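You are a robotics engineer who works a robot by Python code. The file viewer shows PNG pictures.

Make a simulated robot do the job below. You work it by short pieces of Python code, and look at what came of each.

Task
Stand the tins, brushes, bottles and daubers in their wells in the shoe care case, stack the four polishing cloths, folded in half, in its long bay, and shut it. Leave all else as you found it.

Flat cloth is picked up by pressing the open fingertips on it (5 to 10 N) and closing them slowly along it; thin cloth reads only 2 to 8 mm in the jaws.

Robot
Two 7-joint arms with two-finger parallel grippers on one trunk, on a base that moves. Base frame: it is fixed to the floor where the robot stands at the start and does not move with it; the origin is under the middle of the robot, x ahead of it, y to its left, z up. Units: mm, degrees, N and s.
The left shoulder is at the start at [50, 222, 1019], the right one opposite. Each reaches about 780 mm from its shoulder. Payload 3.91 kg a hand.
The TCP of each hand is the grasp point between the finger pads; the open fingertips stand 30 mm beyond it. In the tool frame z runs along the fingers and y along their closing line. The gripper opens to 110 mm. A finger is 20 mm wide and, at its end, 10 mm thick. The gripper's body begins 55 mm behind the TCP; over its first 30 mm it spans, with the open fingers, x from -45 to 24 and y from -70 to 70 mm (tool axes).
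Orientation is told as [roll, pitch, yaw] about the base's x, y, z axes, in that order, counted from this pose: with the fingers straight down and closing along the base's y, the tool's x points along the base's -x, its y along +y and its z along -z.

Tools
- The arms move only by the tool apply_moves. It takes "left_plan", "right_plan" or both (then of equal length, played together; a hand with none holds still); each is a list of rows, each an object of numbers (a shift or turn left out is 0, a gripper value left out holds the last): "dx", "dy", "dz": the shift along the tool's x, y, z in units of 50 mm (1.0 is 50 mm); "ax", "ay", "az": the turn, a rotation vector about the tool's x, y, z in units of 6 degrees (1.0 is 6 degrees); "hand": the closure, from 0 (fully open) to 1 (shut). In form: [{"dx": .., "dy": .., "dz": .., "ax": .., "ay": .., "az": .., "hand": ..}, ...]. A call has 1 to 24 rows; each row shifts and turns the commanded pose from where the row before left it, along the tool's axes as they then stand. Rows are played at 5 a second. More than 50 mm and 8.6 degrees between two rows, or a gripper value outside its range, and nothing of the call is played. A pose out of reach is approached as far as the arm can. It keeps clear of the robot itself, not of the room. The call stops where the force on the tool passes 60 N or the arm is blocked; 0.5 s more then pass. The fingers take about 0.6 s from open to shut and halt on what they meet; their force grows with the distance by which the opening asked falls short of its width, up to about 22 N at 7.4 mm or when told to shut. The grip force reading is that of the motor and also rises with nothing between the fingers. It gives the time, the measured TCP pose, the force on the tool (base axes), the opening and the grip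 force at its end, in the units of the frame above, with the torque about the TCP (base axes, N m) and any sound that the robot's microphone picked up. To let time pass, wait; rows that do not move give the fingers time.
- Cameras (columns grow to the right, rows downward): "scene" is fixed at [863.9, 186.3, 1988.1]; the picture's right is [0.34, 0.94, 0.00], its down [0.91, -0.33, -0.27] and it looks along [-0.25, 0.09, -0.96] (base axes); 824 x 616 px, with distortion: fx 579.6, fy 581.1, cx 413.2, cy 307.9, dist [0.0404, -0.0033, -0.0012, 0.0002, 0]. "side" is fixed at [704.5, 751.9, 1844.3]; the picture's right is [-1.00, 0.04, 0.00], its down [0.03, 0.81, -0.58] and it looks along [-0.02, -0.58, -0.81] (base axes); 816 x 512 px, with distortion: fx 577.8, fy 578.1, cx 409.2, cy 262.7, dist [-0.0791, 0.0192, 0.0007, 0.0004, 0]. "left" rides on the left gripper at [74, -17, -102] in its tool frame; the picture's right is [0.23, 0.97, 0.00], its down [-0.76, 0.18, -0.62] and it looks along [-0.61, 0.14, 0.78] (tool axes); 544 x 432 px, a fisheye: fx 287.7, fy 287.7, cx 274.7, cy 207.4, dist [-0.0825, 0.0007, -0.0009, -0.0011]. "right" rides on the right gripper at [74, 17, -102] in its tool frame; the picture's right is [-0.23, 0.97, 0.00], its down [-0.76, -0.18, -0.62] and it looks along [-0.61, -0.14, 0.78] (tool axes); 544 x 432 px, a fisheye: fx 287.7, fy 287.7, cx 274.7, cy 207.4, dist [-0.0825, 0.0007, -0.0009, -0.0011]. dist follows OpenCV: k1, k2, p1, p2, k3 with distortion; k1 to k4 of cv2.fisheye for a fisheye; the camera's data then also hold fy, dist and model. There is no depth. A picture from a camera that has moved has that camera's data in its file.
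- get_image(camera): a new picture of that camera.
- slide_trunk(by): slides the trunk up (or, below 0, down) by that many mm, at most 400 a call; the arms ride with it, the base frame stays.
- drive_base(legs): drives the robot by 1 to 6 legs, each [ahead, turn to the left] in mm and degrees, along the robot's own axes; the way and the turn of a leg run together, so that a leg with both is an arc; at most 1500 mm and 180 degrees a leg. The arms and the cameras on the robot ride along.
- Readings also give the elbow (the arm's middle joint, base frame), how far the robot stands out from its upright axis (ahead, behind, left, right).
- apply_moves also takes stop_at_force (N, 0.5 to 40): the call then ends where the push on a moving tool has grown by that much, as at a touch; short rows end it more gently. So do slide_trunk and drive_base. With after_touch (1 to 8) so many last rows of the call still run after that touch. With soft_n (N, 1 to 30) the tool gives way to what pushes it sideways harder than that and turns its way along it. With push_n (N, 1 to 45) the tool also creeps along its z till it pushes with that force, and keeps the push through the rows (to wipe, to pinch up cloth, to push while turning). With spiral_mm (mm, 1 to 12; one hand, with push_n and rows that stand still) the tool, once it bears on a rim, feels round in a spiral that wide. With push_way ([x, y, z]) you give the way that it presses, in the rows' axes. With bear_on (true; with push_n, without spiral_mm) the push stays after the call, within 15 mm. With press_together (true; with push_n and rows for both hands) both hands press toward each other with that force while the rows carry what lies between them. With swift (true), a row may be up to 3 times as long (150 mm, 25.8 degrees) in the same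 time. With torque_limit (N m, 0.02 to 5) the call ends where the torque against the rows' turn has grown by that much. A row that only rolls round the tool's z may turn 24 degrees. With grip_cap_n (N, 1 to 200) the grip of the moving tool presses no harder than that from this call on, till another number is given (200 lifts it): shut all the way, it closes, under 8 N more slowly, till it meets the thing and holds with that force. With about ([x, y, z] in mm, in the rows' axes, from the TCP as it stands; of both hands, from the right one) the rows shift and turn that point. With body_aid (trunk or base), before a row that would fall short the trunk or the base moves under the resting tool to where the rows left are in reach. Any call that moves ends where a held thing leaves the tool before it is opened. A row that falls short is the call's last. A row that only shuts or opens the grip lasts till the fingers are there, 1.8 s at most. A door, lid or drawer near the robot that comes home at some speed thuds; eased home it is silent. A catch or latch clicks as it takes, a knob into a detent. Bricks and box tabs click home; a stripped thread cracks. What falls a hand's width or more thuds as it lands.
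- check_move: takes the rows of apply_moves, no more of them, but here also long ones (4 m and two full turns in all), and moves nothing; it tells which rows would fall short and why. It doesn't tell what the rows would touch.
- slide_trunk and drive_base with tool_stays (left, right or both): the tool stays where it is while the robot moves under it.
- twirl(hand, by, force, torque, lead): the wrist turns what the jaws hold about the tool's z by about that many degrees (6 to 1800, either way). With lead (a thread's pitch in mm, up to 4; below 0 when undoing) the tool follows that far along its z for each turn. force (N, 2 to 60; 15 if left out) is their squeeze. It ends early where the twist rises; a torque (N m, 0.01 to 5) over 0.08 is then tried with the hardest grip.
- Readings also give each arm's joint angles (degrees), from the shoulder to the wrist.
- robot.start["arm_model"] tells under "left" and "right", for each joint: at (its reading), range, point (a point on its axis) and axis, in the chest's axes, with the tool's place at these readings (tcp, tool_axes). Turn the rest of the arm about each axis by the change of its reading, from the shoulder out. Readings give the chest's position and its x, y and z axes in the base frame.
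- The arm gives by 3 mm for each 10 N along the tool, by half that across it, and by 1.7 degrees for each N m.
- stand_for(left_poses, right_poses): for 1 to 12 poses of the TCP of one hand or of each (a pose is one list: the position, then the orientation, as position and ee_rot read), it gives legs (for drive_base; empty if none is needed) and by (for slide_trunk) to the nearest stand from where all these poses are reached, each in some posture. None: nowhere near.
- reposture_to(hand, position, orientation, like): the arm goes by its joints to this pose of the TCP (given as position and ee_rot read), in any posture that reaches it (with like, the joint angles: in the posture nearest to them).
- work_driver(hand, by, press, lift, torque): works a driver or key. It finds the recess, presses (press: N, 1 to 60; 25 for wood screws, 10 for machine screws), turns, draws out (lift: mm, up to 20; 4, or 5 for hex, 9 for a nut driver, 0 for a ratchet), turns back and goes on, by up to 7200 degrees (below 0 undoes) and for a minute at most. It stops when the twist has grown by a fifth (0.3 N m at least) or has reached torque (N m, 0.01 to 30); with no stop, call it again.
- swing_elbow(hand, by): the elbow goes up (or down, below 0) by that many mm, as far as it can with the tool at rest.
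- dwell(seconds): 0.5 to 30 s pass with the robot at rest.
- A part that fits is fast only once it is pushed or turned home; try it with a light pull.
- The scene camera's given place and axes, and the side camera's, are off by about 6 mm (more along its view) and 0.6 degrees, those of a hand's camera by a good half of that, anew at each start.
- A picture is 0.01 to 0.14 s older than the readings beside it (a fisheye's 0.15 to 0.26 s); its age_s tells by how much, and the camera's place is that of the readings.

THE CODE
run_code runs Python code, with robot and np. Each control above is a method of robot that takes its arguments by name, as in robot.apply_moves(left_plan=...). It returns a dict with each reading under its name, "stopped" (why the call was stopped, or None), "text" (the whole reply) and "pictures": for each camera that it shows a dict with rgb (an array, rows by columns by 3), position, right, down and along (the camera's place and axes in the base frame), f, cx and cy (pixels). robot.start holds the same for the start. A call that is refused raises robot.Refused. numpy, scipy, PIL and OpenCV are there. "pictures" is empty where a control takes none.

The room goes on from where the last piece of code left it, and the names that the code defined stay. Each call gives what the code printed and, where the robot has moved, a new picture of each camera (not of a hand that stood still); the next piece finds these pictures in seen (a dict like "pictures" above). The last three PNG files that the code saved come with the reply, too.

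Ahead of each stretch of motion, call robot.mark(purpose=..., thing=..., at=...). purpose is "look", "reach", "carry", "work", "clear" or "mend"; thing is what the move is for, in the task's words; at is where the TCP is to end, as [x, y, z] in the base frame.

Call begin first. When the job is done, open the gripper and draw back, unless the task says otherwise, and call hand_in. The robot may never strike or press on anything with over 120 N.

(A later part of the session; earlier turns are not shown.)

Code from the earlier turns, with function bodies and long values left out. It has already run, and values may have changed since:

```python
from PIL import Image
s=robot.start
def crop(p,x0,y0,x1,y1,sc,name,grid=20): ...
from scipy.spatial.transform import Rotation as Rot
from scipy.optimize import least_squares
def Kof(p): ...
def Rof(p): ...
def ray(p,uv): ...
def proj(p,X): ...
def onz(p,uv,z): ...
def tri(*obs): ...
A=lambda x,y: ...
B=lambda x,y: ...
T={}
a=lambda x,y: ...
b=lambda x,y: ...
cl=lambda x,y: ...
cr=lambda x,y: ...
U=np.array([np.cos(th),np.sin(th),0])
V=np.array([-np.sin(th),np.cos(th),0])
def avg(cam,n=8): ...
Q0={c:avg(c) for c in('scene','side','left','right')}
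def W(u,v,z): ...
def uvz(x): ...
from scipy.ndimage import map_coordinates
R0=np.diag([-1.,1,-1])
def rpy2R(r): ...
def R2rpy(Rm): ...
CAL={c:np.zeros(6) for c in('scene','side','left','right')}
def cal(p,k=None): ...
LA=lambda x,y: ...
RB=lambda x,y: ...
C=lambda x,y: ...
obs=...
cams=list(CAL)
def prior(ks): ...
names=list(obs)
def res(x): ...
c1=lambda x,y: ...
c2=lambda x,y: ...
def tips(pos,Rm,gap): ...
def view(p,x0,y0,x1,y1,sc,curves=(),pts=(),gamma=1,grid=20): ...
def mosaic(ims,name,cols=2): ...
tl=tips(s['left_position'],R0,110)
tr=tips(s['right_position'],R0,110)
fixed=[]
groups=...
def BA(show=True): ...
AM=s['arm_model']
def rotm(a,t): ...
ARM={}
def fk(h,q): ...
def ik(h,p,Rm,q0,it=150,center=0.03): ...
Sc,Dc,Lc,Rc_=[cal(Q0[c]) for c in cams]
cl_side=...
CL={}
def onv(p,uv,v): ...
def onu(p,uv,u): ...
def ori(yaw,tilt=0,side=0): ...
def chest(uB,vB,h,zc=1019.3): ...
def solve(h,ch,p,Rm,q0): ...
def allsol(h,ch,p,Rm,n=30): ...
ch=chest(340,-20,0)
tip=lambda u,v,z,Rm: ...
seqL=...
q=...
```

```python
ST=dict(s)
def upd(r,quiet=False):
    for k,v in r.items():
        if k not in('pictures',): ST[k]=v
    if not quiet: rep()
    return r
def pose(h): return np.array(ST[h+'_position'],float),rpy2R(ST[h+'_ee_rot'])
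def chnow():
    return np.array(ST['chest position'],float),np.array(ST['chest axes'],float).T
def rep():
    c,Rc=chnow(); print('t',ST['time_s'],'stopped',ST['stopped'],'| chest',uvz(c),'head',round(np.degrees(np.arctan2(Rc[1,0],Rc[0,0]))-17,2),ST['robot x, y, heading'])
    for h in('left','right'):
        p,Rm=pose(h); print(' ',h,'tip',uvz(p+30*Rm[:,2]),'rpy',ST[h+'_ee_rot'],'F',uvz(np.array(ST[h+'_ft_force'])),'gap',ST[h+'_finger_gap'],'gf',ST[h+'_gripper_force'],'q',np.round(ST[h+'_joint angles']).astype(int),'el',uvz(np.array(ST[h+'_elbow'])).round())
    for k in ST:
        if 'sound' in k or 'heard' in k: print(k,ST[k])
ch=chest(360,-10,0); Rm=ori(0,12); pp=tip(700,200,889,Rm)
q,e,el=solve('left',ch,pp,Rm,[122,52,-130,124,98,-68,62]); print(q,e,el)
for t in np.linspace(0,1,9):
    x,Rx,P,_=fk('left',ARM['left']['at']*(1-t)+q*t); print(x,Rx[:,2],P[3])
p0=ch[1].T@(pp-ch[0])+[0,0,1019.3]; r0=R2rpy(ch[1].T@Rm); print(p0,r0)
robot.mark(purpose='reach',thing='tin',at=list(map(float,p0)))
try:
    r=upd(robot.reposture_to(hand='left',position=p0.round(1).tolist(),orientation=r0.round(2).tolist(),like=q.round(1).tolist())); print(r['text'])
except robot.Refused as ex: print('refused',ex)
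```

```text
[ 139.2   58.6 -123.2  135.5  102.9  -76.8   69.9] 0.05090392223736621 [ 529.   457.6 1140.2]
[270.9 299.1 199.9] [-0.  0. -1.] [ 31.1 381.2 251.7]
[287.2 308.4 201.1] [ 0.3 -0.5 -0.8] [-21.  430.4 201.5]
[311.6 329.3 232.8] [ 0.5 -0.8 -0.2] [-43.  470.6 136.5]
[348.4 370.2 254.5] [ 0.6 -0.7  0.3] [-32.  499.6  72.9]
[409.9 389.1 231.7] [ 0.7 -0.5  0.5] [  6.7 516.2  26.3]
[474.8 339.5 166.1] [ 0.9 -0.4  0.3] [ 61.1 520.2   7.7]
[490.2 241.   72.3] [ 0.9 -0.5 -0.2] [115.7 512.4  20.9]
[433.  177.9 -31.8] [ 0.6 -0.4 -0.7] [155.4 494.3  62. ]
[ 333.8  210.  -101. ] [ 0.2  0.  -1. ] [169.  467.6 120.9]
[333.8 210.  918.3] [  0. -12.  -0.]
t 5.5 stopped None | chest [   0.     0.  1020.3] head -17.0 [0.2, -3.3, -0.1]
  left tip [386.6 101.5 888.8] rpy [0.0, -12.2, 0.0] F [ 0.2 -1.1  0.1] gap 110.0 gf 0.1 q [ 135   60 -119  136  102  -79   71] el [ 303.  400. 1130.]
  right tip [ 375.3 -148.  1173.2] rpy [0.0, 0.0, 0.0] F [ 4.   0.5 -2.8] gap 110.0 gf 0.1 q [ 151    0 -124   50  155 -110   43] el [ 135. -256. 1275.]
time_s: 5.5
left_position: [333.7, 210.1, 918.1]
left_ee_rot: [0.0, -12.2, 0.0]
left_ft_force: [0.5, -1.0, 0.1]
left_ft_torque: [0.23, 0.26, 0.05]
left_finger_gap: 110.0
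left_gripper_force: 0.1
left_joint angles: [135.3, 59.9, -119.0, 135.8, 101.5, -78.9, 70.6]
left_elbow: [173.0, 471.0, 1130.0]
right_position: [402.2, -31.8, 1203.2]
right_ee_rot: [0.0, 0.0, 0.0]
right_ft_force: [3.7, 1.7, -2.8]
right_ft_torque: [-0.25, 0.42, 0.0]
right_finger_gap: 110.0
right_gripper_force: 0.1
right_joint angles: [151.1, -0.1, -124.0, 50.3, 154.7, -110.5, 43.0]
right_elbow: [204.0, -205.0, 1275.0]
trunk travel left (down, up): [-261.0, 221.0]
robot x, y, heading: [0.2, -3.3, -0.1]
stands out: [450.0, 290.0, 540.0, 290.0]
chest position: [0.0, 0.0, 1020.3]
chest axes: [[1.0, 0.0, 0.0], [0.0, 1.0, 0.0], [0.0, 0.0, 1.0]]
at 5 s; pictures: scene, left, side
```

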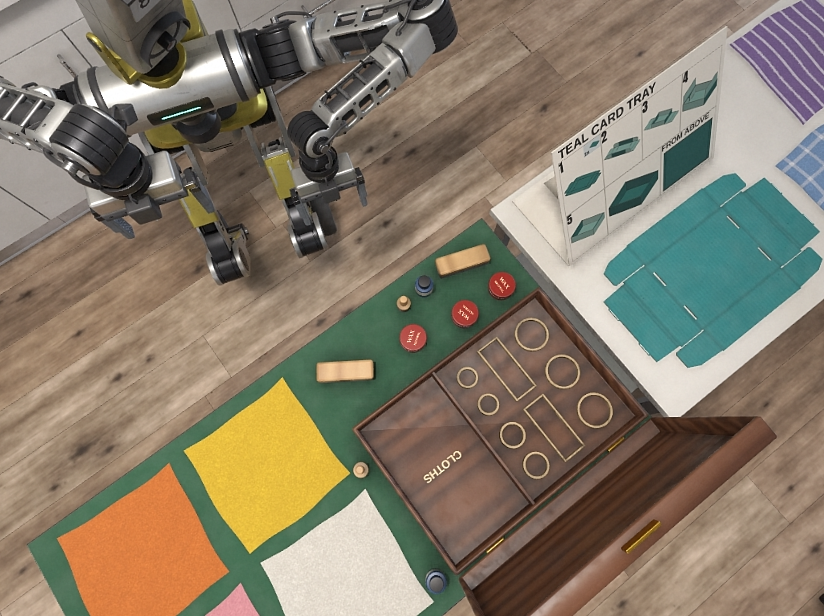

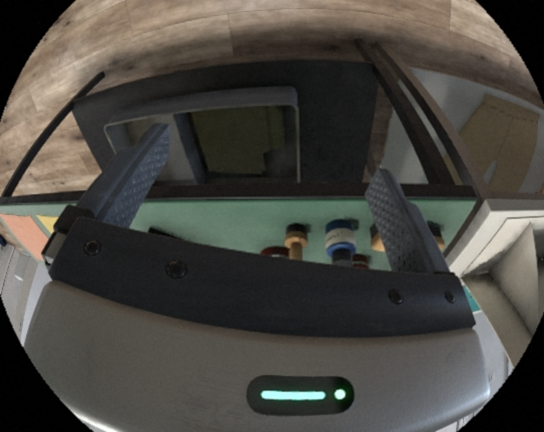

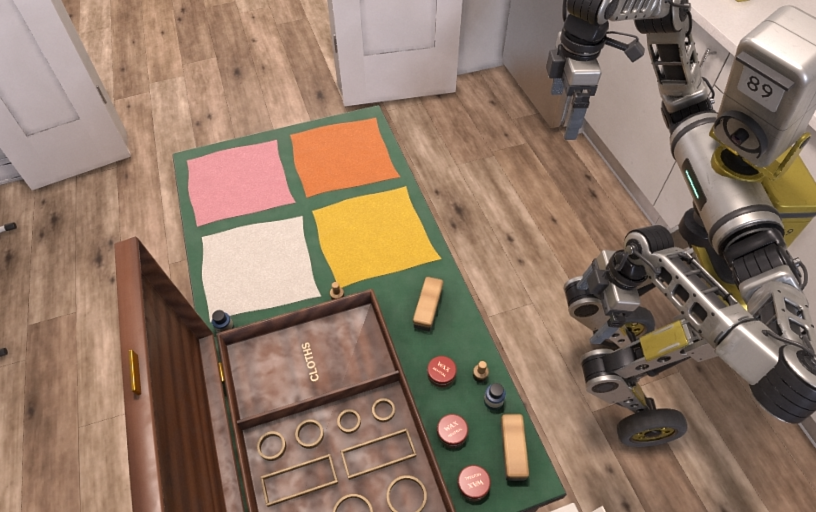

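```python
_avg=avg
def avg(cam,n=6):
    p=_avg(cam,n); p['cam']=cam; return p
Q1={'left':avg('left')}
L1=cal(Q1['left']); Lc=cal(Q0['left']); Rc_=cal(Q0['right'])
for n,p,q,w in(('shelfL',(1003,126),(945,671),(372,63)),('binTopL',(775,245),(830,840),(295,100)),('binBotL',(765,214),(795,816),(290,87)),('binTopR',(220,333),(260,1115),(105,125))):
    X,e=tri((Lc,c1(*p)),(Rc_,c2(*q)),(L1,w)); print(n,uvz(X),e)
def endpose(legs,st):
    x,y,h=st
    for Lg,a_ in legs:
        a_=np.radians(a_); hr=np.radians(h); c=Lg*np.sinc(a_/2/np.pi)
        x+=c*np.cos(hr+a_/2); y+=c*np.sin(hr+a_/2); h+=np.degrees(a_)
    return np.array([x,y,h])
def basenow():
    c,Rc=chnow(); return np.r_[uvz(c)[:2],np.degrees(np.arctan2(Rc[1,0],Rc[0,0]))-17]
o=least_squares(lambda x:np.r_[endpose([[x[0],x[1]],[x[2],x[3]]],basenow())-[360,-25,0],(x[0]-x[2])*.1],[180,20,180,-3]); legs=o.x.reshape(2,2).round(1).tolist(); print(legs)
robot.mark(purpose='reach',thing='tin',at=W(694,185,998).tolist())
upd(robot.slide_trunk(by=80),True)
r=upd(robot.drive_base(legs=legs)); print(r['text'])
```

```text
shelfL [573.3 331.1 247.2] [array([-0. , -0.3]), array([0.3, 0.3]), array([-0.3, -0.1])]
binTopL [660.4 110.5 332.1] [array([0. , 1.2]), array([-0.6, -1. ]), array([ 0.2, -0.1])]
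binBotL [643.8  98.7 283.9] [array([-0.1,  0.7]), array([-0.4, -0.5]), array([ 0.4, -0.2])]
binTopR [ 650.8 -476.3  361.8] [array([ 0.2, -0.3]), array([0.1, 0.3]), array([-0.3, -0. ])]
[[181.3, 17.5], [181.3, -0.5]]
t 12.8 stopped stopped in leg 2: the robot was blocked (the scanner: something stands in the base's way); the commanded pose is now the measured one | chest [ 269.5  -25.  1098.9] head 0.61 [265.7, 54.1, 17.5]
  left tip [607.2 188.6 969.1] rpy [-0.1, -12.2, 17.6] F [ 0.2 -1.5  0.9] gap 110.0 gf 0.1 q [ 136   60 -119  136  102  -79   70] el [ 436.  447. 1210.]
  right tip [ 671.9  -52.6 1253.2] rpy [0.0, 0.0, 17.6] F [ 0.2  1.  -2.6] gap 110.0 gf 0.0 q [ 151    0 -124   50  155 -111   43] el [ 475. -228. 1354.]
time_s: 12.8
left_position: [519.5, 356.0, 998.4]
left_ee_rot: [-0.1, -12.2, 17.6]
left_ft_force: [0.6, -1.4, 0.9]
left_ft_torque: [0.27, 0.15, -0.08]
left_finger_gap: 110.0
left_gripper_force: 0.1
left_joint angles: [135.9, 59.8, -119.3, 135.6, 101.9, -78.8, 70.4]
left_elbow: [286.0, 555.0, 1210.0]
right_position: [657.9, 146.1, 1283.2]
right_ee_rot: [0.0, 0.0, 17.6]
right_ft_force: [-0.1, 1.0, -2.6]
right_ft_torque: [-0.27, 0.01, 0.0]
right_finger_gap: 110.0
right_gripper_force: 0.0
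right_joint angles: [151.1, -0.2, -124.0, 49.9, 154.7, -110.8, 42.9]
right_elbow: [521.0, -79.0, 1354.0]
trunk travel left (down, up): [-341.0, 142.0]
robot x, y, heading: [265.7, 54.1, 17.5]
stands out: [450.0, 290.0, 540.0, 290.0]
chest position: [265.0, 54.9, 1098.9]
chest axes: [[0.9531, 0.3026, 0.0], [-0.3026, 0.9531, 0.0], [0.0, 0.0, 1.0]]
stops so far: 1
stopped in leg 2: the robot was blocked (the scanner: something stands in the base's way); the commanded pose is now the measured one
at 13 s; pictures: scene, right, left, side
```

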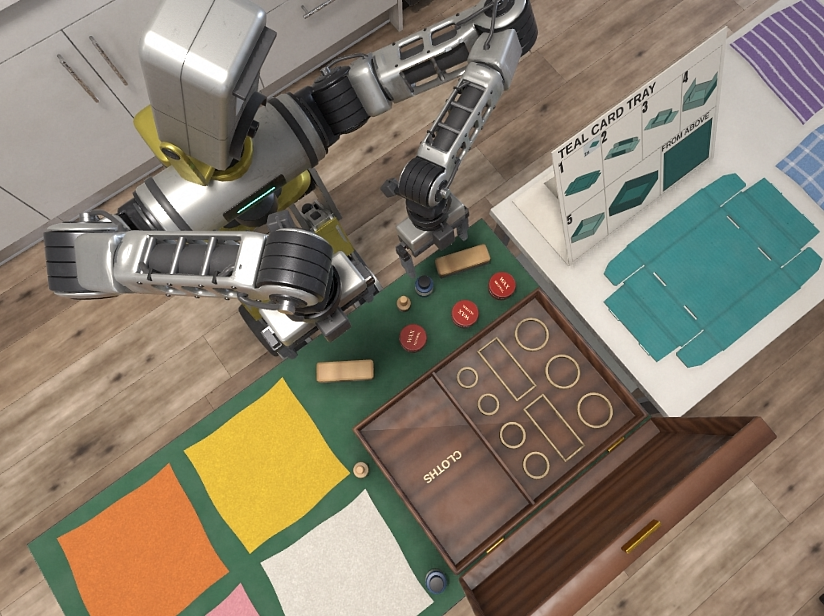

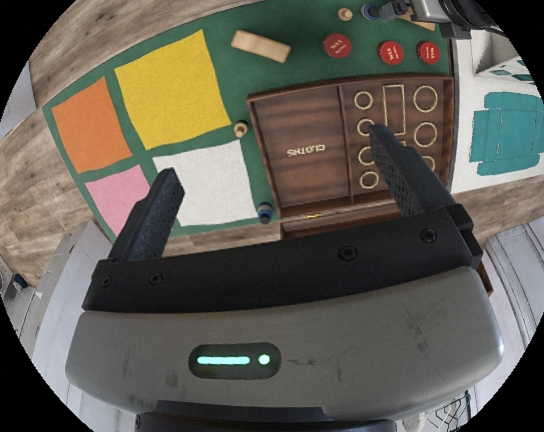

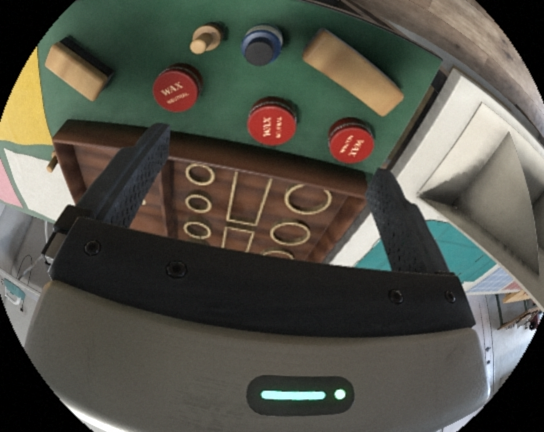

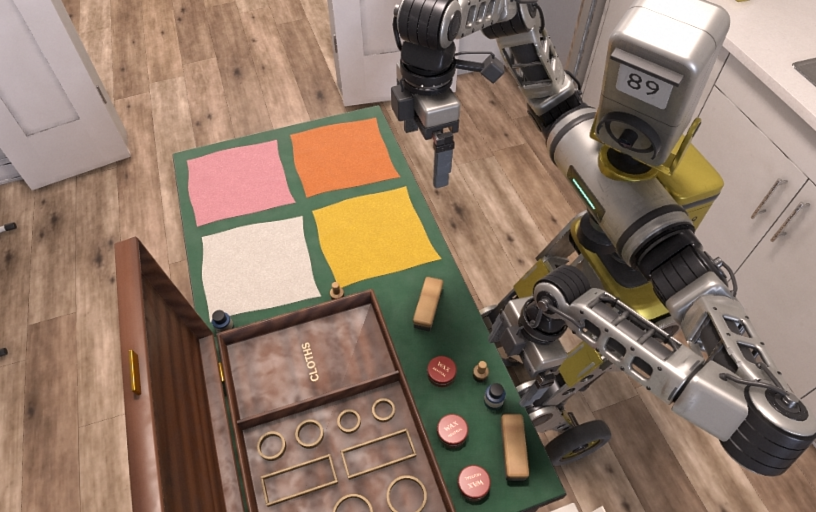

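```python
Q2={c:avg(c) for c in('left','right')}
def circ(c,r,n=48):
    a_=np.linspace(0,2*np.pi,n,endpoint=False); return np.array(c)+r*np.c_[np.cos(a_),np.sin(a_),0*a_]
def chan(p,kind):
    f=p.get('flt',p['rgb']).astype(np.float32)
    if kind=='lum': return f.mean(2)
    if kind=='g': return f[...,1]
    if kind=='red': return f[...,0]-f[...,1]
    if kind=='r': return f[...,0]
def samp(img,pc,X):
    q=proj(pc,X.reshape(-1,3)); return map_coordinates(img,[q[:,1],q[:,0]],order=3,mode='nearest').reshape(X.shape[:-1])
def fitcirc(p,c,r,mode,kind,w=5,it=3,arc=None):
    img=chan(p,kind);pc=cal(p);c=np.array(c,float);a_=np.linspace(0,2*np.pi,60,endpoint=False)
    if arc is not None: a_=np.radians(np.linspace(arc[0],arc[1],40)+17)
    n=np.c_[np.cos(a_),np.sin(a_),0*a_]
    for k in range(it):
        t=np.arange(-w,w+.01,.2); X=c+n[:,None,:]*(r+t)[None,:,None]; I=samp(img,pc,X)
        if mode=='ridge': sc=I; st=I.max(1)-np.maximum(I[:,0],I[:,-1])
        else: sc=-np.gradient(I,axis=1)*(1 if mode=='fall' else -1); st=sc.max(1)
        j=sc.argmax(1); ok=(j>1)&(j<len(t)-2)&(st>.4*np.percentile(st,75))
        if ok.sum()<12: return None
        Am=np.c_[n[ok,:2],np.ones(ok.sum())]; o=least_squares(lambda x:Am@x-t[j[ok]],np.zeros(3),loss='cauchy',f_scale=.5)
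        c[:2]+=o.x[:2]; r+=o.x[2]
    return c,r,ok.mean(),np.median(np.abs(o.fun))
T['w_t2']=W(917,283,794.6);T['w_t3']=W(1015,283,794.6)
FE={'w_d1':(19,'ridge','g'),'w_d2':(19,'ridge','g'),'w_b1':(23,'ridge','g'),'w_b2':(23,'ridge','g'),'w_t1':(32,'ridge','g'),'w_t2':(32,'ridge','g'),'w_t3':(32,'ridge','g'),
'tinA':(27,'fall','red'),'tinB':(27,'fall','red'),'tinC':(27,'fall','red')}
IM={'S':Q0['scene'],'D':Q0['side'],'L0':Q0['left'],'R0':Q0['right'],'L2':Q2['left'],'R2':Q2['right']}
FIT={}
for n,(r_,mo,ki) in FE.items():
    for k,p in IM.items():
        f=fitcirc(p,T[n],r_,mo,ki,w=6)
        if f: FIT[n,k]=f; print(n,k,uvz(f[0])[:2],round(f[1],1),round(f[2],2),round(f[3],2),end=' | ')
    print()
cur=[circ(T[n],FE[n][0]) for n in FE]+[np.array([T['r1'+k] for k in'abcd']),np.array([T['r2'+k] for k in'abcd'])]
pts=[T[n] for n in('bot1','bot2','dau1','dau2','br1','br2','tableFL','wh')]
Image.fromarray(view(Q2['left'],30,10,460,270,3,cur,pts)).save('a.png')
Image.fromarray(view(Q2['right'],190,0,470,240,4.5,cur,pts)).save('b.png')
```

```text
w_d1 S [808.8 119.7] 19.5 1.0 0.03 | w_d1 D [809.1 118.9] 19.5 1.0 0.2 | w_d1 L0 [809.9 119. ] 19.3 0.85 0.36 | w_d1 R0 [811.1 120.8] 19.5 1.0 0.19 | w_d1 L2 [812.8 118.6] 19.4 0.95 0.19 | w_d1 R2 [809.6 119.5] 19.4 1.0 0.18 | 
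w_d2 S [877.1 119.6] 19.5 1.0 0.17 | w_d2 D [877.3 118.7] 19.5 1.0 0.1 | w_d2 L0 [874.4 121.3] 21.7 0.4 2.31 | w_d2 R0 [879.4 120.4] 19.5 0.62 0.2 | w_d2 L2 [880.9 118.4] 19.4 1.0 0.18 | w_d2 R2 [877.8 119.2] 19.4 0.78 0.22 | 
w_b1 S [953.5 119.7] 23.5 1.0 0.2 | w_b1 D [953.8 117.8] 23.5 1.0 0.18 | w_b1 L0 [953.3 114.8] 22.3 0.48 1.21 | w_b1 R0 [952.9 119.7] 21.5 0.47 0.56 | w_b1 L2 [960.  117.9] 23.4 0.97 0.18 | w_b1 R2 [955.2 119.7] 23.7 0.63 0.18 | 
w_b2 S [1025.9  119.6] 23.5 1.0 0.18 | w_b2 D [1026.1  117.6] 23.5 0.93 0.19 | w_b2 L0 [1022.1  116. ] 23.9 0.43 0.65 | w_b2 R0 [1029.   122.2] 25.1 0.43 0.3 | w_b2 L2 [1021.3  118.8] 23.6 0.43 1.94 | w_b2 R2 [1027.6  119.5] 23.5 1.0 0.22 | 
w_t1 S [819.2 283.8] 32.9 1.0 0.18 | w_t1 D [819.6 284. ] 32.9 0.8 0.2 | w_t1 L0 [819.3 283.3] 32.8 0.82 0.21 | w_t1 R0 [820.  284.5] 32.8 0.83 0.24 | w_t1 L2 [821.6 283.3] 32.9 0.83 0.18 | w_t1 R2 [819.2 283.3] 32.8 1.0 0.19 | 
w_t2 S [917.5 283.6] 32.8 1.0 0.2 | w_t2 D [917.7 283.7] 32.9 0.67 0.21 | w_t2 L0 [920.4 282.5] 34.8 0.3 0.42 | w_t2 R0 [918.2 284.4] 33.0 0.95 0.23 | w_t2 L2 [919.3 282.9] 32.8 1.0 0.21 | w_t2 R2 [917.2 282.9] 32.8 0.98 0.2 | 
w_t3 S [1015.8  283.3] 32.9 1.0 0.2 | w_t3 L0 [1016.8  283.8] 32.4 0.35 1.2 | w_t3 R0 [1016.1  284. ] 32.9 0.87 0.21 | w_t3 L2 [1015.1  282. ] 31.5 0.42 0.21 | w_t3 R2 [1015.   283.6] 32.1 0.38 0.25 | 
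tinA S [675.3  80.5] 28.5 1.0 0.2 | tinA D [675.2  80.5] 28.4 1.0 0.19 | tinA L0 [675.5  81. ] 28.0 1.0 0.19 | tinA R0 [676.2  81.2] 28.3 1.0 0.2 | tinA L2 [677.6  80.1] 28.4 1.0 0.19 | tinA R2 [675.3  80. ] 28.5 1.0 0.21 | 
tinB S [699.7 200. ] 28.2 1.0 0.15 | tinB D [699.9 199.7] 28.8 1.0 0.1 | tinB L0 [700.9 199.9] 28.2 1.0 0.23 | tinB R0 [701.2 200.9] 28.3 1.0 0.22 | tinB L2 [702.6 199.4] 28.5 1.0 0.2 | tinB R2 [700.2 199.8] 28.2 0.98 0.19 | 
tinC S [698.8 301.9] 28.2 1.0 0.18 | tinC D [699.1 301.5] 28.9 1.0 0.19 | tinC L0 [700.2 301.6] 28.2 1.0 0.21 | tinC R0 [700.6 302.8] 28.4 1.0 0.4 | tinC L2 [702.3 302. ] 28.5 0.92 0.19 | tinC R2 [699.3 301.8] 28.2 1.0 0.19 |
at 13 s; pictures: a.png, b.png
```

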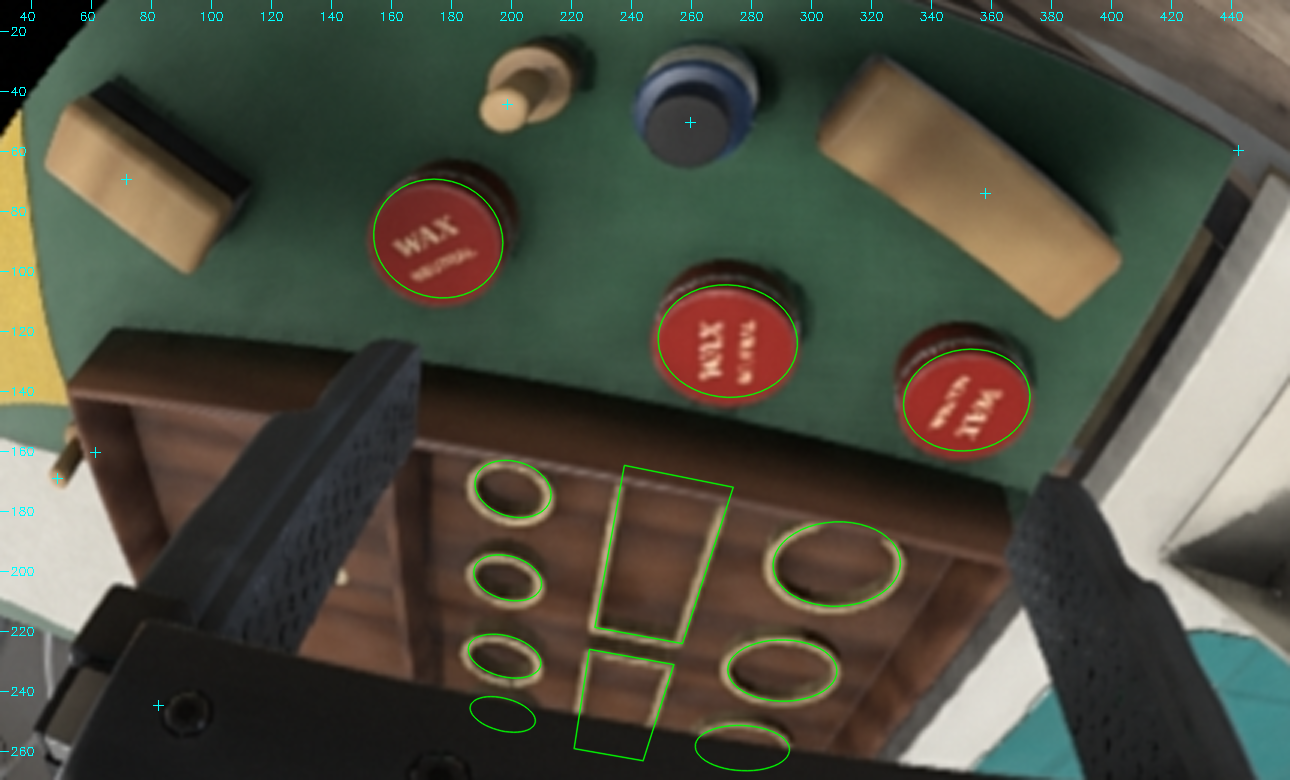

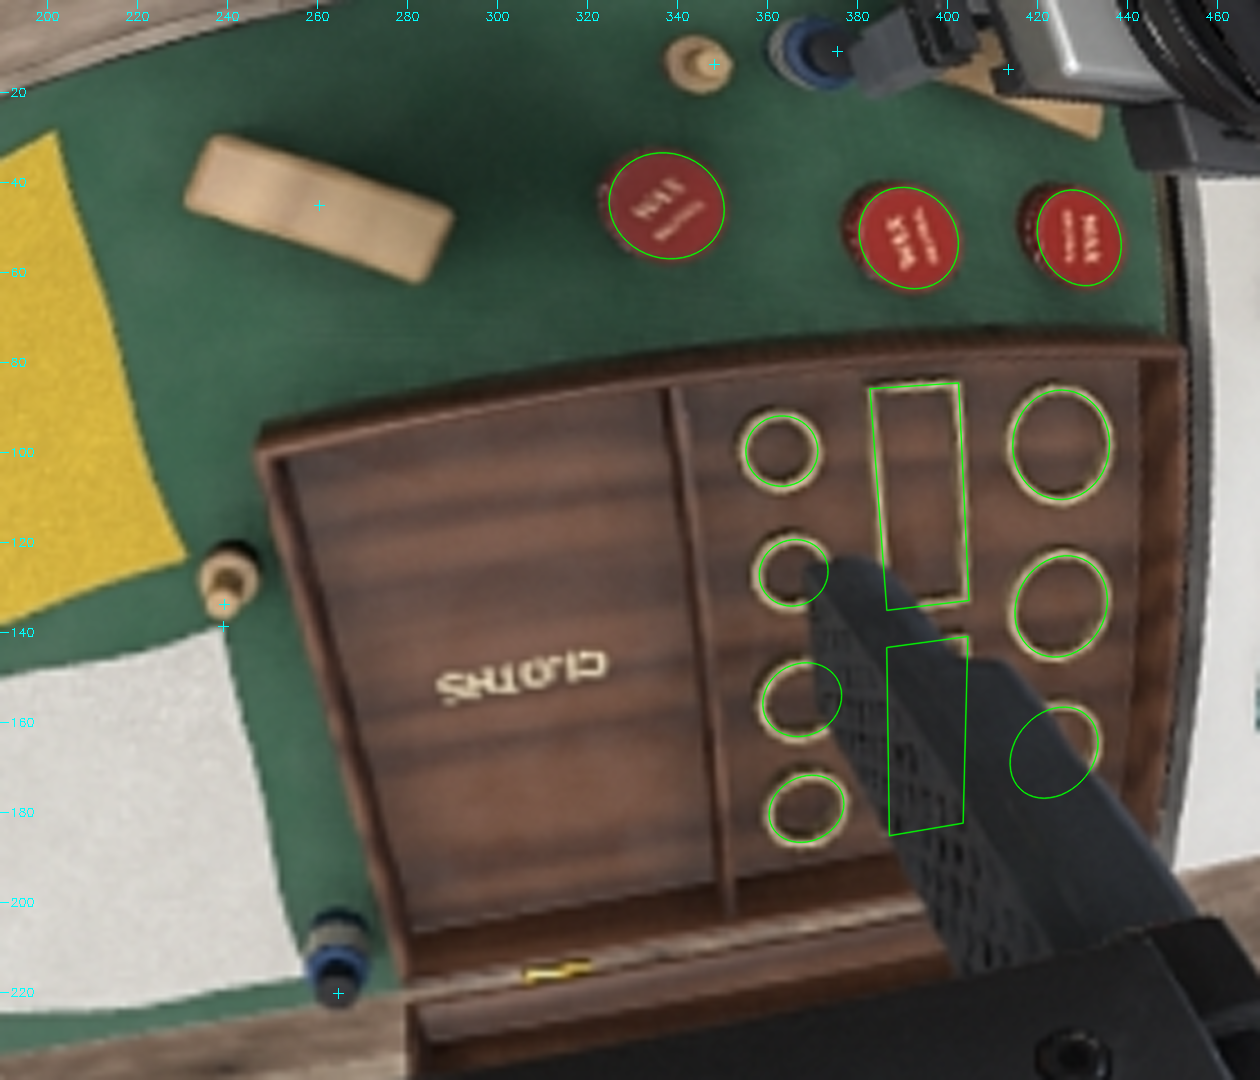

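```python
for n in FE:
    obs[n]=[]
    for k,p in IM.items():
        f=FIT.get((n,k))
        if f and f[2]>0.6 and f[3]<0.3: obs[n].append((p,proj(cal(p),f[0])[0],0.25 if k in'SD' else 0.5))
groups[0]+=['w_t2','w_t3']
a2=lambda x,y:(30+x/3-.5,10+y/3-.5); b2=lambda x,y:(190+x/4.5-.5,y/4.5-.5)
obs['dau1']+=[(Q2['left'],a2(504,110),.6),(Q2['right'],b2(714,66),.6)]
obs['bot1']+=[(Q2['left'],a2(686,131),.6)]
obs['dau2']+=[(Q2['right'],b2(223,603),.5)]
obs['bot2']+=[(Q2['right'],b2(337,992),.6)]
BA()
def fitrect(p,c,ang,hl,hw,mode,kind,w=5,sides=(0,1,2,3)):
    img=chan(p,kind);pc=cal(p);c=np.array(c,float)
    for k in range(3):
        a_=np.radians(ang+17);e1=np.array([np.cos(a_),np.sin(a_),0]);e2=np.array([-e1[1],e1[0],0]);rows=[];y=[]
        for si,(n,tg,h1,h2) in enumerate(((e1,e2,hl,hw),(-e1,e2,hl,hw),(e2,e1,hw,hl),(-e2,e1,hw,hl))):
            if si not in sides: continue
            ss=np.linspace(-h2+7,h2-7,10 if si<2 else 24);t=np.arange(-w,w+.01,.2)
            X=c+n*h1+ss[:,None,None]*tg+t[None,:,None]*n;I=samp(img,pc,X)
            sc=I if mode=='ridge' else -np.gradient(I,axis=1);j=sc.argmax(1)
            for s_,jj in zip(ss,j):
                if 1<jj<len(t)-2:
                    rr=n*h1+s_*tg; rows.append([n[0],n[1],np.radians(1)*np.cross([0,0,1],rr)@n,si<2,si>=2]);y.append(t[jj])
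        Am=np.array(rows,float);o=least_squares(lambda x:np.r_[Am@x-y,x*.01],np.zeros(5),loss='cauchy',f_scale=.5)
        c[:2]+=o.x[:2];ang+=o.x[2];hl+=o.x[3];hw+=o.x[4]
    return uvz(c),round(ang,1),round(hl,1),round(hw,1),np.median(np.abs(o.fun)).round(2)
for n,ang in(('br1',53),('br2',68)):
    for k in('S','D','L2','R2'): print(n,k,fitrect(IM[k],T[n],ang,58,20,'fall','r'))
for n in('r1','r2'):
    T['w'+n]=np.mean([T[n+k] for k in'abcd'],0)
    for k in('S','D','R2'): print(n,k,fitrect(IM[k],T['w'+n],0,62,24,'ridge','g'))
```

```text
scene [-0.  -0.7  2.3] [-6.   1.7  4.7]
side [-1.3 -0.5 -5.4] [-2.8  0.2  0.9]
left [-0.1  0.6  6.8] [-4.9  0.9  1.2]
right [ 1.4  3.1 -2.7] [-2.6 -0.8  2.2]
tinA [676.8  80.6 802.8] [ 0.1 -0.1] [ 0. -0.] [-0.2  0.2] [ 0.  -0.1] [-0.3  0.1] [0.2 0.1]
tinB [701.6 199.7 802.9] [0. 0.] [ 0. -0.] [-0.1 -0.1] [-0.1 -0.1] [0.1 0.1] [0. 0.]
tinC [700.9 301.5 803. ] [0.  0.1] [0.  0.1] [-0.  -0.1] [ 0.1 -0.3] [-0.   0.1]
bot1 [601.5 166.9 834.2] [-0.1  0.4] [-0.1  0.3] [-0.3  0. ] [0.3 0.3] [ 0.4 -0.9]
dau1 [606.  109.6 829.4] [-0.1  0.1] [0. 0.] [ 0.1 -0. ] [0.2 0.3] [ 0.1 -0.2] [-0.2 -0.4]
dau2 [ 825.2 -161.2  829.4] [-0.2 -0.1] [0.  0.3] [-0.1  0.3]
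bot2 [1070.  -166.   834.1] [ 0.1 -0.3] [-0.2 -0.3] [-0.1  0.3]
br1 [648.3 -73.  807.5] [-0.   0.1] [0.1 0.1]
br2 [607.2 268.9 807.5] [0.2 0. ] [ 0.1 -0.1]
w_d1 [810.6 119.2 797.7] [0.  0.1] [0.  0.1] [-0.2 -0.2] [ 0.  -0.1] [-0.1  0. ]
w_d2 [878.7 119.  797.7] [-0.   0.1] [0.  0.1] [-0.2 -0.3] [ 0. -0.] [-0.   0.1]
w_b1 [955.1 118.6 797.9] [-0.1  0.2] [0.1 0.4] [ 0.1 -0.8] [-0.4 -0.2]
w_b2 [1027.3  118.3  797.8] [-0.2  0.2] [0.1 0.4] [-0.4 -0.2]
w_t1 [821.  283.5 797.4] [ 0.1 -0.1] [ 0.  -0.2] [0.1 0.2] [0. 0.] [0.2 0.4] [0.2 0.2]
r1a [781.8 170.3 797.6] [ 0.4 -0.3] [-0.1 -0.4]
r1b [782.  220.8 797.6] [ 0.2 -0.3] [-0.1 -0.3]
r1c [907.8 221.  797.6] [ 0.2 -0. ] [ 0.  -0.1]
r1d [907.5 170.7 797.6] [-0.1 -0.1] [-0.1  0. ]
r2a [930.  169.8 797.6] [ 0.  -0.2] [-0.2 -0.1]
r2b [930.  220.  797.6] [-0.4 -0.4] [-0.5  0.1]
r2c [1056.2  219.9  797.6] [ 0.3 -0.3] [-0.1 -0.4]
r2d [1056.   170.2  797.6] [ 0.  -0.1] [-0.1 -0. ]
caseFR [ 754.9 -126.4  827. ] [-0.1 -0.1] [-0.1  0. ]
caseBR [1078.7 -125.5  832.7] [0.2 0.3] [ 0.4 -0.1]
divF [762.6  66.1 822.8] [-0.1 -0.2] [-0.2  0.1]
divB [1074.4   64.7  822.4] [-0.1 -0.1] [-0.2  0. ]
tableFL [549.4 372.5 776.1] [0.  0.3] [ 0.1 -0.1] [0.  0.4] [ 0.3 -1. ]
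wh [ 859.1 -177.5  776.2] [-0.2  0.1] [0.  0.2]
w_t2 [919.1 283.2 797.5] [ 0.  -0.1] [-0.  -0.1] [-0.1 -0. ] [0.1 0.4] [0.2 0.3]
w_t3 [1017.4  282.6  797.6] [ 0. -0.] [-0.1  0.1]
fixed [0.3 2.9] [0.4 0.6] [-1.3 -0.2] [-0.4 -1.7] [ 0.6 -0.4] [-0.1 -0.2] [-0.1  0.7] [-0.  -0.4] [0.3 0. ] [-0.1 -0.2] [0.1 0.1] [-0.2 -0.1] [0.4 0.3] [ 0.1 -0. ] [ 0.3 -0.4] [ 0.3 -0.4]
br1 S (array([648.1, -72.5, 807.5]), np.float64(55.8), np.float64(57.7), np.float64(19.5), np.float64(0.2))
br1 D (array([647.5, -74.2, 807.5]), np.float64(56.2), np.float64(57.3), np.float64(19.8), np.float64(0.19))
br1 L2 (array([649.7, -73.9, 807.5]), np.float64(55.6), np.float64(57.5), np.float64(20.2), np.float64(0.18))
br1 R2 (array([648.4, -72.8, 807.5]), np.float64(56.0), np.float64(57.4), np.float64(19.8), np.float64(0.2))
br2 S (array([606.2, 268.4, 807.5]), np.float64(70.7), np.float64(57.9), np.float64(19.5), np.float64(0.18))
br2 D (array([605.9, 266.7, 807.5]), np.float64(70.7), np.float64(57.3), np.float64(19.5), np.float64(0.13))
br2 L2 (array([607. , 269.6, 807.5]), np.float64(70.6), np.float64(58.7), np.float64(21.3), np.float64(0.1))
br2 R2 (array([606.3, 269.7, 807.5]), np.float64(72.1), np.float64(58.2), np.float64(21.3), np.float64(0.7))
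r1 S (array([844.7, 195.3, 797.6]), np.float64(-0.2), np.float64(62.7), np.float64(24.5), np.float64(0.01))
r1 D (array([844.7, 194.9, 797.6]), np.float64(-0.2), np.float64(62.7), np.float64(24.5), np.float64(0.03))
r1 R2 (array([844.7, 195.1, 797.6]), np.float64(-0.3), np.float64(62.6), np.float64(24.5), np.float64(0.2))
r2 S (array([993.1, 194.8, 797.6]), np.float64(-0.2), np.float64(62.6), np.float64(24.6), np.float64(0.01))
r2 D (array([993.2, 194.4, 797.6]), np.float64(-0.2), np.float64(62.6), np.float64(24.5), np.float64(0.03))
r2 R2 (array([991.2, 195.9, 797.6]), np.float64(1.3), np.float64(61.2), np.float64(24.6), np.float64(0.92))
at 13 s; pictures: none, as the robot has not moved
```

```python
T['br1']=W(648.4,-73.2,807.5);T['br2']=W(606.6,269,807.5);T['wr1']=W(844.7,195.1,797.6);T['wr2']=W(993.1,194.7,797.6)
Z=np.array([0,0,1.])
def tipnow(h):
    p,Rm=pose(h); return p+30*Rm[:,2],Rm
def dense(start,wps,blend):
    P=[start[0]]+[w[0] for w in wps];Rs=[start[1]]+[w[1] for w in wps]
    n=len(wps);us=np.linspace(0,n,200*n+1);X=np.array([np.interp(us,np.arange(n+1),np.array(P)[:,i]) for i in range(3)]).T
    from scipy.spatial.transform import Slerp
    Rr=Slerp(np.arange(n+1),Rot.from_matrix(Rs));ur=us.copy()
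    Q=Rr(ur).as_quat()
    for i in range(1,len(Q)):
        if Q[i]@Q[i-1]<0: Q[i]*=-1
    Y=np.c_[X,Q];Y0=Y.copy();f=lambda u:np.array([np.interp(u,us,Y0[:,i]) for i in range(7)])
    for k in range(1,n):
        b=blend[k-1] if hasattr(blend,'__len__') else blend
        l0=np.linalg.norm(P[k]-P[k-1]);l1=np.linalg.norm(P[k+1]-P[k])
        a0=min(.95 if k==1 else .5,b/max(l0,1e-6));a1=min(.95 if k==n-1 else .5,b/max(l1,1e-6))
        if b<=0: continue
        m=(us>k-a0)&(us<k+a1);t=np.where(us[m]<k,.5*(us[m]-k+a0)/a0,.5+.5*(us[m]-k)/a1)[:,None]
        Y[m]=(1-t)**2*f(k-a0)+2*t*(1-t)*f(k)+t**2*f(k+a1)
    return us,Y[:,:3],Rot.from_quat(Y[:,3:])
def plan(wpd,v=40,w=7,blend=40,end=.3,beg=.4,start=None,n=None):
    D={h:dense(start[h] if start else tipnow(h),wps,blend) for h,wps in wpd.items()}
    ds=np.max([np.maximum(np.linalg.norm(np.diff(X-30*Rr.as_matrix()[:,:,2],axis=0),axis=1)/v,np.degrees((Rr[:-1].inv()*Rr[1:]).magnitude())/w) for us,X,Rr in D.values()],0)
    sx=np.r_[0,np.cumsum(ds)];Ls=sx[-1];mid=(sx[1:]+sx[:-1])/2
    sp=np.minimum(1,np.minimum(np.sqrt(beg**2+.8*mid),np.sqrt(end**2*.3+.5*(Ls-mid))))
    tt=np.r_[0,np.cumsum(ds/sp)];N=n or max(1,int(np.ceil(tt[-1])));idx=np.interp(np.linspace(0,tt[-1],N+1),tt,np.arange(len(tt)))
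    idx[-1]=len(tt)-1;out={}
    for h,(us,X,Rr) in D.items():
        ii=np.round(idx).astype(int);gaps=[ST[h+'_finger_gap']];anyg=False
        for wp in wpd[h]:
            g=wp[2] if len(wp)>2 else None;anyg|=g is not None;gaps.append(gaps[-1] if g is None else g)
        ps=[(X[i],Rr[int(i)].as_matrix()) for i in ii];out[h]=torows(ps)
        if anyg:
            for r_,i in zip(out[h],ii[1:]):
                k=min(len(gaps)-1,int(np.ceil(us[i]-1e-9)))
                first=min(j for j,wp in enumerate(wpd[h]) if len(wp)>2 and wp[2] is not None)+1
                if k>=first: r_['hand']=float(np.clip(1-gaps[k]/110,0,1))
        out[h+'_ps']=ps
    return out
def torows(ps):
    rows=[]
    for (x0,Ra),(x1,Rb) in zip(ps[:-1],ps[1:]):
        d=Ra.T@((x1-30*Rb[:,2])-(x0-30*Ra[:,2]))/50;rv=np.degrees(Rot.from_matrix(Ra.T@Rb).as_rotvec())/6
        rows.append({k:round(float(t),5) for k,t in zip(('dx','dy','dz','ax','ay','az'),np.r_[d,rv])})
    return rows
def chk(pl):
    kw={h+'_plan':pl[h][:24] for h in('left','right') if h in pl}
    return robot.check_move(**kw)['text']
def run(pl,quiet=False,**kw):
    hs=[h for h in('left','right') if h in pl];N=len(pl[hs[0]])
    for i in range(0,N,24):
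        r=upd(robot.apply_moves(**{h+'_plan':pl[h][i:i+24] for h in hs},**kw),True)
        extra=[l for l in r['text'].split('\n') if l.split(':')[0] not in s]
        if extra: print('  >>',extra)
        if r['stopped']: break
    if not quiet: rep()
    return r
def mark(purpose,thing,tp,Rm=None):
    robot.mark(purpose=purpose,thing=thing,at=[round(float(t),1) for t in (tp-(30*Rm[:,2] if Rm is not None else 0))])
def turn_to(hd):
    return upd(robot.drive_base(legs=[[0,round(float(hd-basenow()[2]),1)]]))
Rt=ori(0,15)
def tinpick(n,dz=0): return np.r_[T[n][:2],T[n][2]-9.5+dz]+4*U
mark('reach','tin',tinpick('tinA',50),Rt)
r=turn_to(-30)
if not r['stopped']:
    pl=plan({'left':[(tinpick('tinA',50),Rt,76)]});print(len(pl['left']),chk(pl))
```

```text
t 15.0 stopped None | chest [ 269.5  -25.1 1098.9] head -29.46 [266.5, 57.9, -12.4]
  left tip [668.9  -9.4 969. ] rpy [-0.1, -12.2, -12.5] F [-0.7 -0.6  0.1] gap 110.0 gf 0.0 q [ 136   60 -119  136  102  -79   70] el [ 650.  301. 1210.]
  right tip [ 603.9 -250.8 1253.1] rpy [0.0, 0.0, -12.4] F [-0.6 -0.5 -3.1] gap 110.0 gf 0.0 q [ 151    0 -124   50  155 -111   43] el [ 346. -304. 1354.]
7 left hand would fall short: row 5 (row 5: joint 4 at its end (1 is at the shoulder); short by 23.0 mm and 4.0 degrees; the last pose is in reach with the trunk moved by 50.0 mm; with body_aid the robot looks for a place from which the rows are in reach)
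at 15 s; pictures: scene, right, left, side
```

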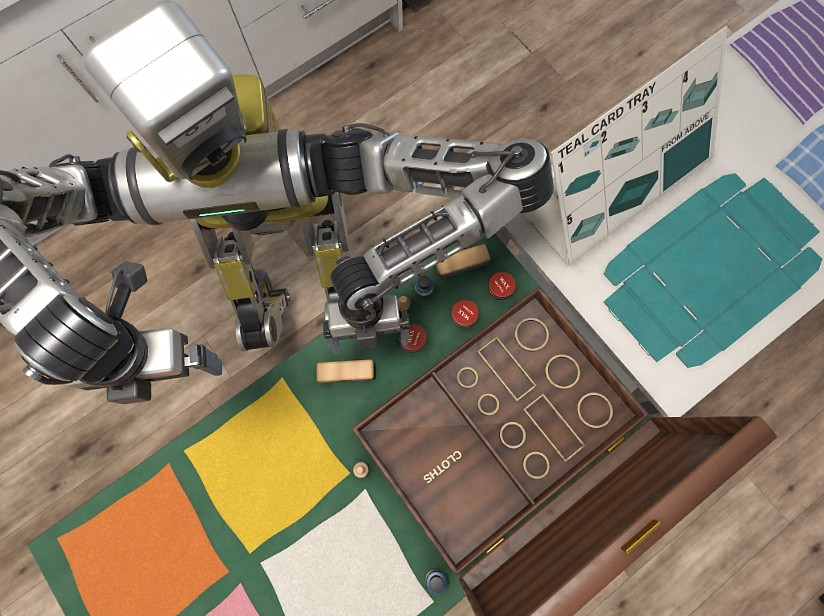

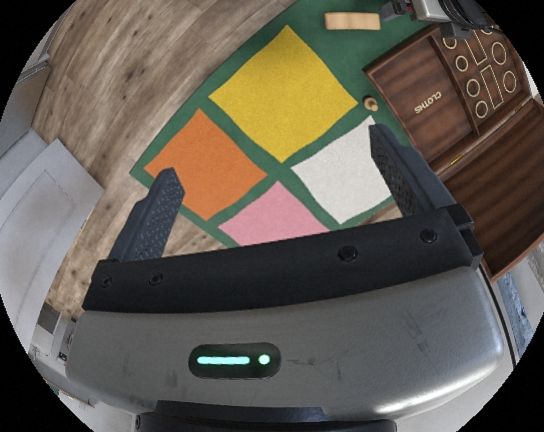

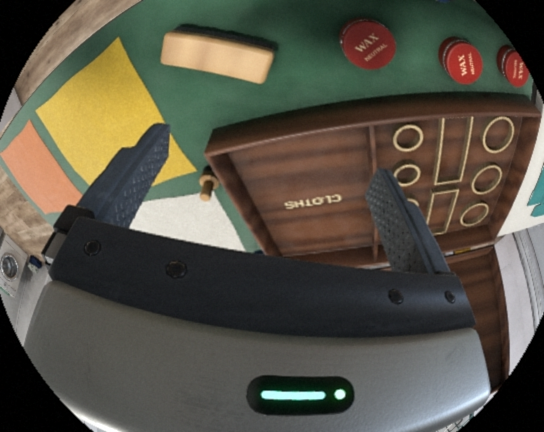

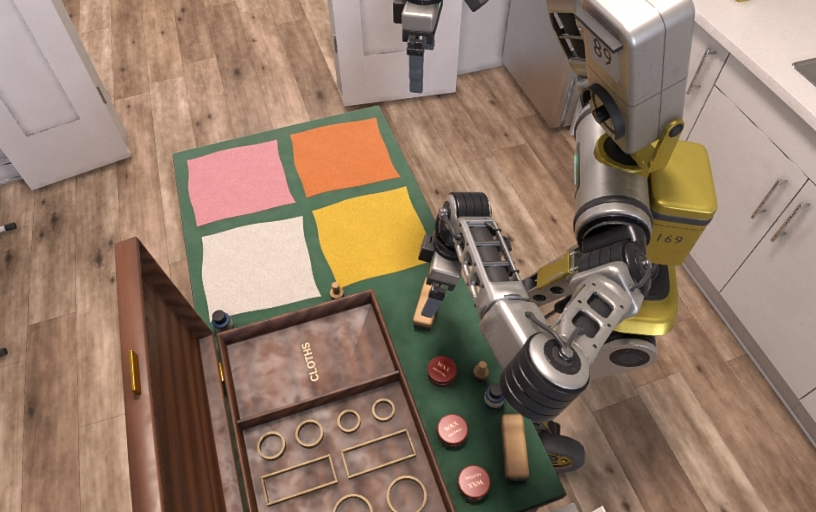

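```python
def addview(p,ns,sig=.5,w=4):
    for n in ns:
        r_,mo,ki=FE[n]; r_={'w_d':19.5,'w_b':23.5,'w_t':32.9,'tin':28.4}[n[:3]]
        f=fitcirc(p,T[n],r_,mo,ki,w=w)
        if f:
            good=f[2]>.6 and f[3]<.3 and abs(f[1]-r_)<.7
            print(n,uvz(f[0]-T[n])[:2],round(f[1],1),round(f[2],2),round(f[3],2),'*' if good else '',end=' | ')
            if good and sig: obs[n].append((p,proj(cal(p),f[0])[0],sig))
    print()
Q3={c:avg(c) for c in('left','right')}
addview(Q3['left'],['tinA','tinB','w_d1','w_d2','w_t1','w_t2','w_t3']); addview(Q3['right'],['w_d1','w_d2','w_b1','w_b2','w_t2','w_t3'])
BA(False); print({n:uvz(T[n]) for n in FE})
Rt=ori(0,0)
def tinpick(n,dz=0,f=0): return np.r_[T[n][:2],T[n][2]-11+dz]+f*U
pl=plan({'left':[(tinpick('tinA',45),Rt,76)]});c_=chk(pl);print(len(pl['left']),c_)
if 'short' not in c_:
    mark('reach','tin',tinpick('tinA',0),Rt); run(pl)
```

```text
tinA [-0.2 -1.3] 28.5 0.88 0.05 * | tinB [ 0.1 -0.9] 28.7 1.0 0.39  | w_d1 [ 0.7 -0.7] 19.5 1.0 0.18 * | w_d2 [ 1.2 -0.6] 19.5 0.9 0.19 * | w_t1 [ 0.  -0.6] 33.1 1.0 0.17 * | w_t2 [ 0.4 -0.3] 33.0 0.9 0.1 * | w_t3 [ 0.6 -0.1] 33.0 0.83 0.2 * | 
w_d1 [-0.5 -0.5] 19.1 0.6 0.19  | w_d2 [-0.6 -0. ] 19.4 1.0 0.17 * | w_b1 [0.4 1.3] 23.5 1.0 0.2 * | w_b2 [0.9 1.6] 23.5 0.95 0.19 * | w_t2 [-1.1 -1. ] 32.9 0.83 0.21 * | w_t3 [-1.4 -0.5] 32.8 0.83 0.23 * | 
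scene [ 0.5 -0.9  2.2] [-6.1  1.3  4.7]
side [-1.1 -0.4 -5.4] [-2.8  0.1  1. ]
left [0.2 0.8 6.4] [-4.4  0.5  0.9]
right [ 1.5  3.1 -2.6] [-2.5 -1.2  2.3]
fixed [0.4 3. ] [0.5 0.8] [-1.7 -0.1] [-0.9 -1.6] [ 0.6 -0.4] [-0.1 -0.1] [-0.   0.7] [ 0.  -0.5] [0.3 0. ] [-0.  -0.2] [0.2 0.1] [-0.1 -0.1] [0.4 0.3] [0.1 0. ] [ 0.3 -0.3] [ 0.2 -0.4]
{'w_d1': array([810.6, 118.9, 797.5]), 'w_d2': array([878.7, 118.7, 797.5]), 'w_b1': array([955.1, 118.4, 797.7]), 'w_b2': array([1027.3,  118.1,  797.6]), 'w_t1': array([821. , 283.3, 797.2]), 'w_t2': array([919.1, 282.9, 797.3]), 'w_t3': array([1017.3,  282.4,  797.4]), 'tinA': array([676.6,  80.2, 802.3]), 'tinB': array([701.5, 199.5, 802.5]), 'tinC': array([700.8, 301.3, 802.6])}
7 every row is in reach
  >> ["left joints allow a turn about the tool's z of: [250.0, -80.0]", 'stops so far: 1']
t 16.7 stopped None | chest [ 269.5  -25.  1098.2] head -29.47 [266.5, 58.0, -12.4]
  left tip [676.2  80.6 836.3] rpy [-0.2, -0.1, 17.0] F [ 1.4 -0.9  1.8] gap 76.0 gf 0.1 q [ 115   78 -127  134   85  -78   84] el [ 628.  359. 1119.]
  right tip [ 603.8 -250.8 1253.2] rpy [0.0, 0.0, -12.4] F [-0.9 -0.3 -2.4] gap 110.0 gf 0.1 q [ 151    0 -124   50  155 -111   43] el [ 346. -304. 1353.]
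at 17 s; pictures: scene, left, side
```

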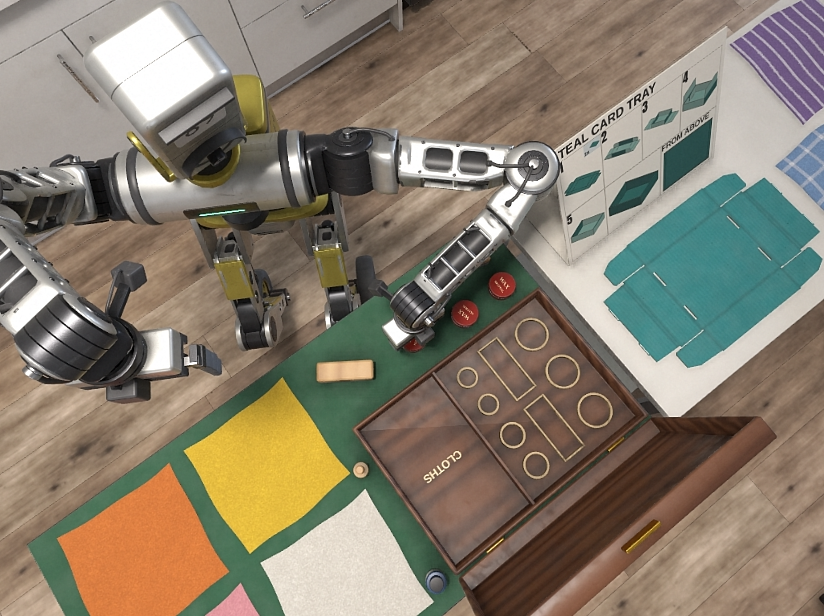

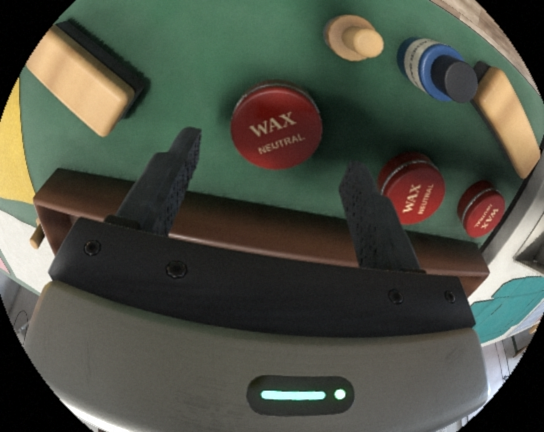

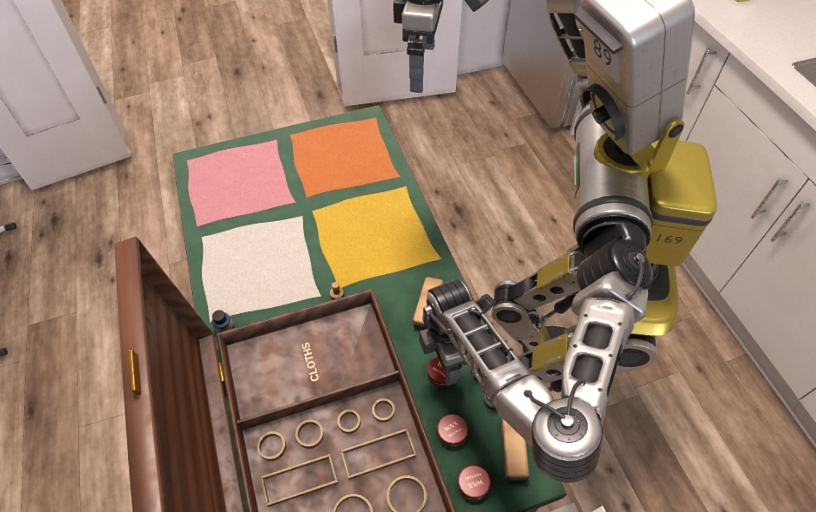

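```python
Q4=avg('left'); addview(Q4,['tinA','tinB','tinC'])
Image.fromarray(view(Q4,150,0,544,260,3,[circ(T[n],28.4) for n in('tinA','tinB','tinC')]+[circ(T['tinA']-26.5*Z,28.4)],[T['bot1'],T['dau1']]+list(tips(*pose('left'),76)))).save('a.png')
ry=[onz(cal(Q0['scene']),(555,150),z) for z in(950,1000,1050,1100)]
mosaic([view(Q2['right'],440,10,544,110,5,pts=ry),view(Q2['left'],400,90,544,330,3,pts=ry),view(Q0['left'],400,150,544,280,4,pts=ry),view(Q0['scene'],520,120,640,280,4,pts=ry)],'b.png')
```

```text
tinA [-2.   1.4] 28.1 1.0 0.18 * | tinB [-3.   0.5] 28.1 0.58 0.2  | tinC [-3.7  0.8] 28.1 0.73 0.4  |
at 17 s; pictures: a.png, b.png
```

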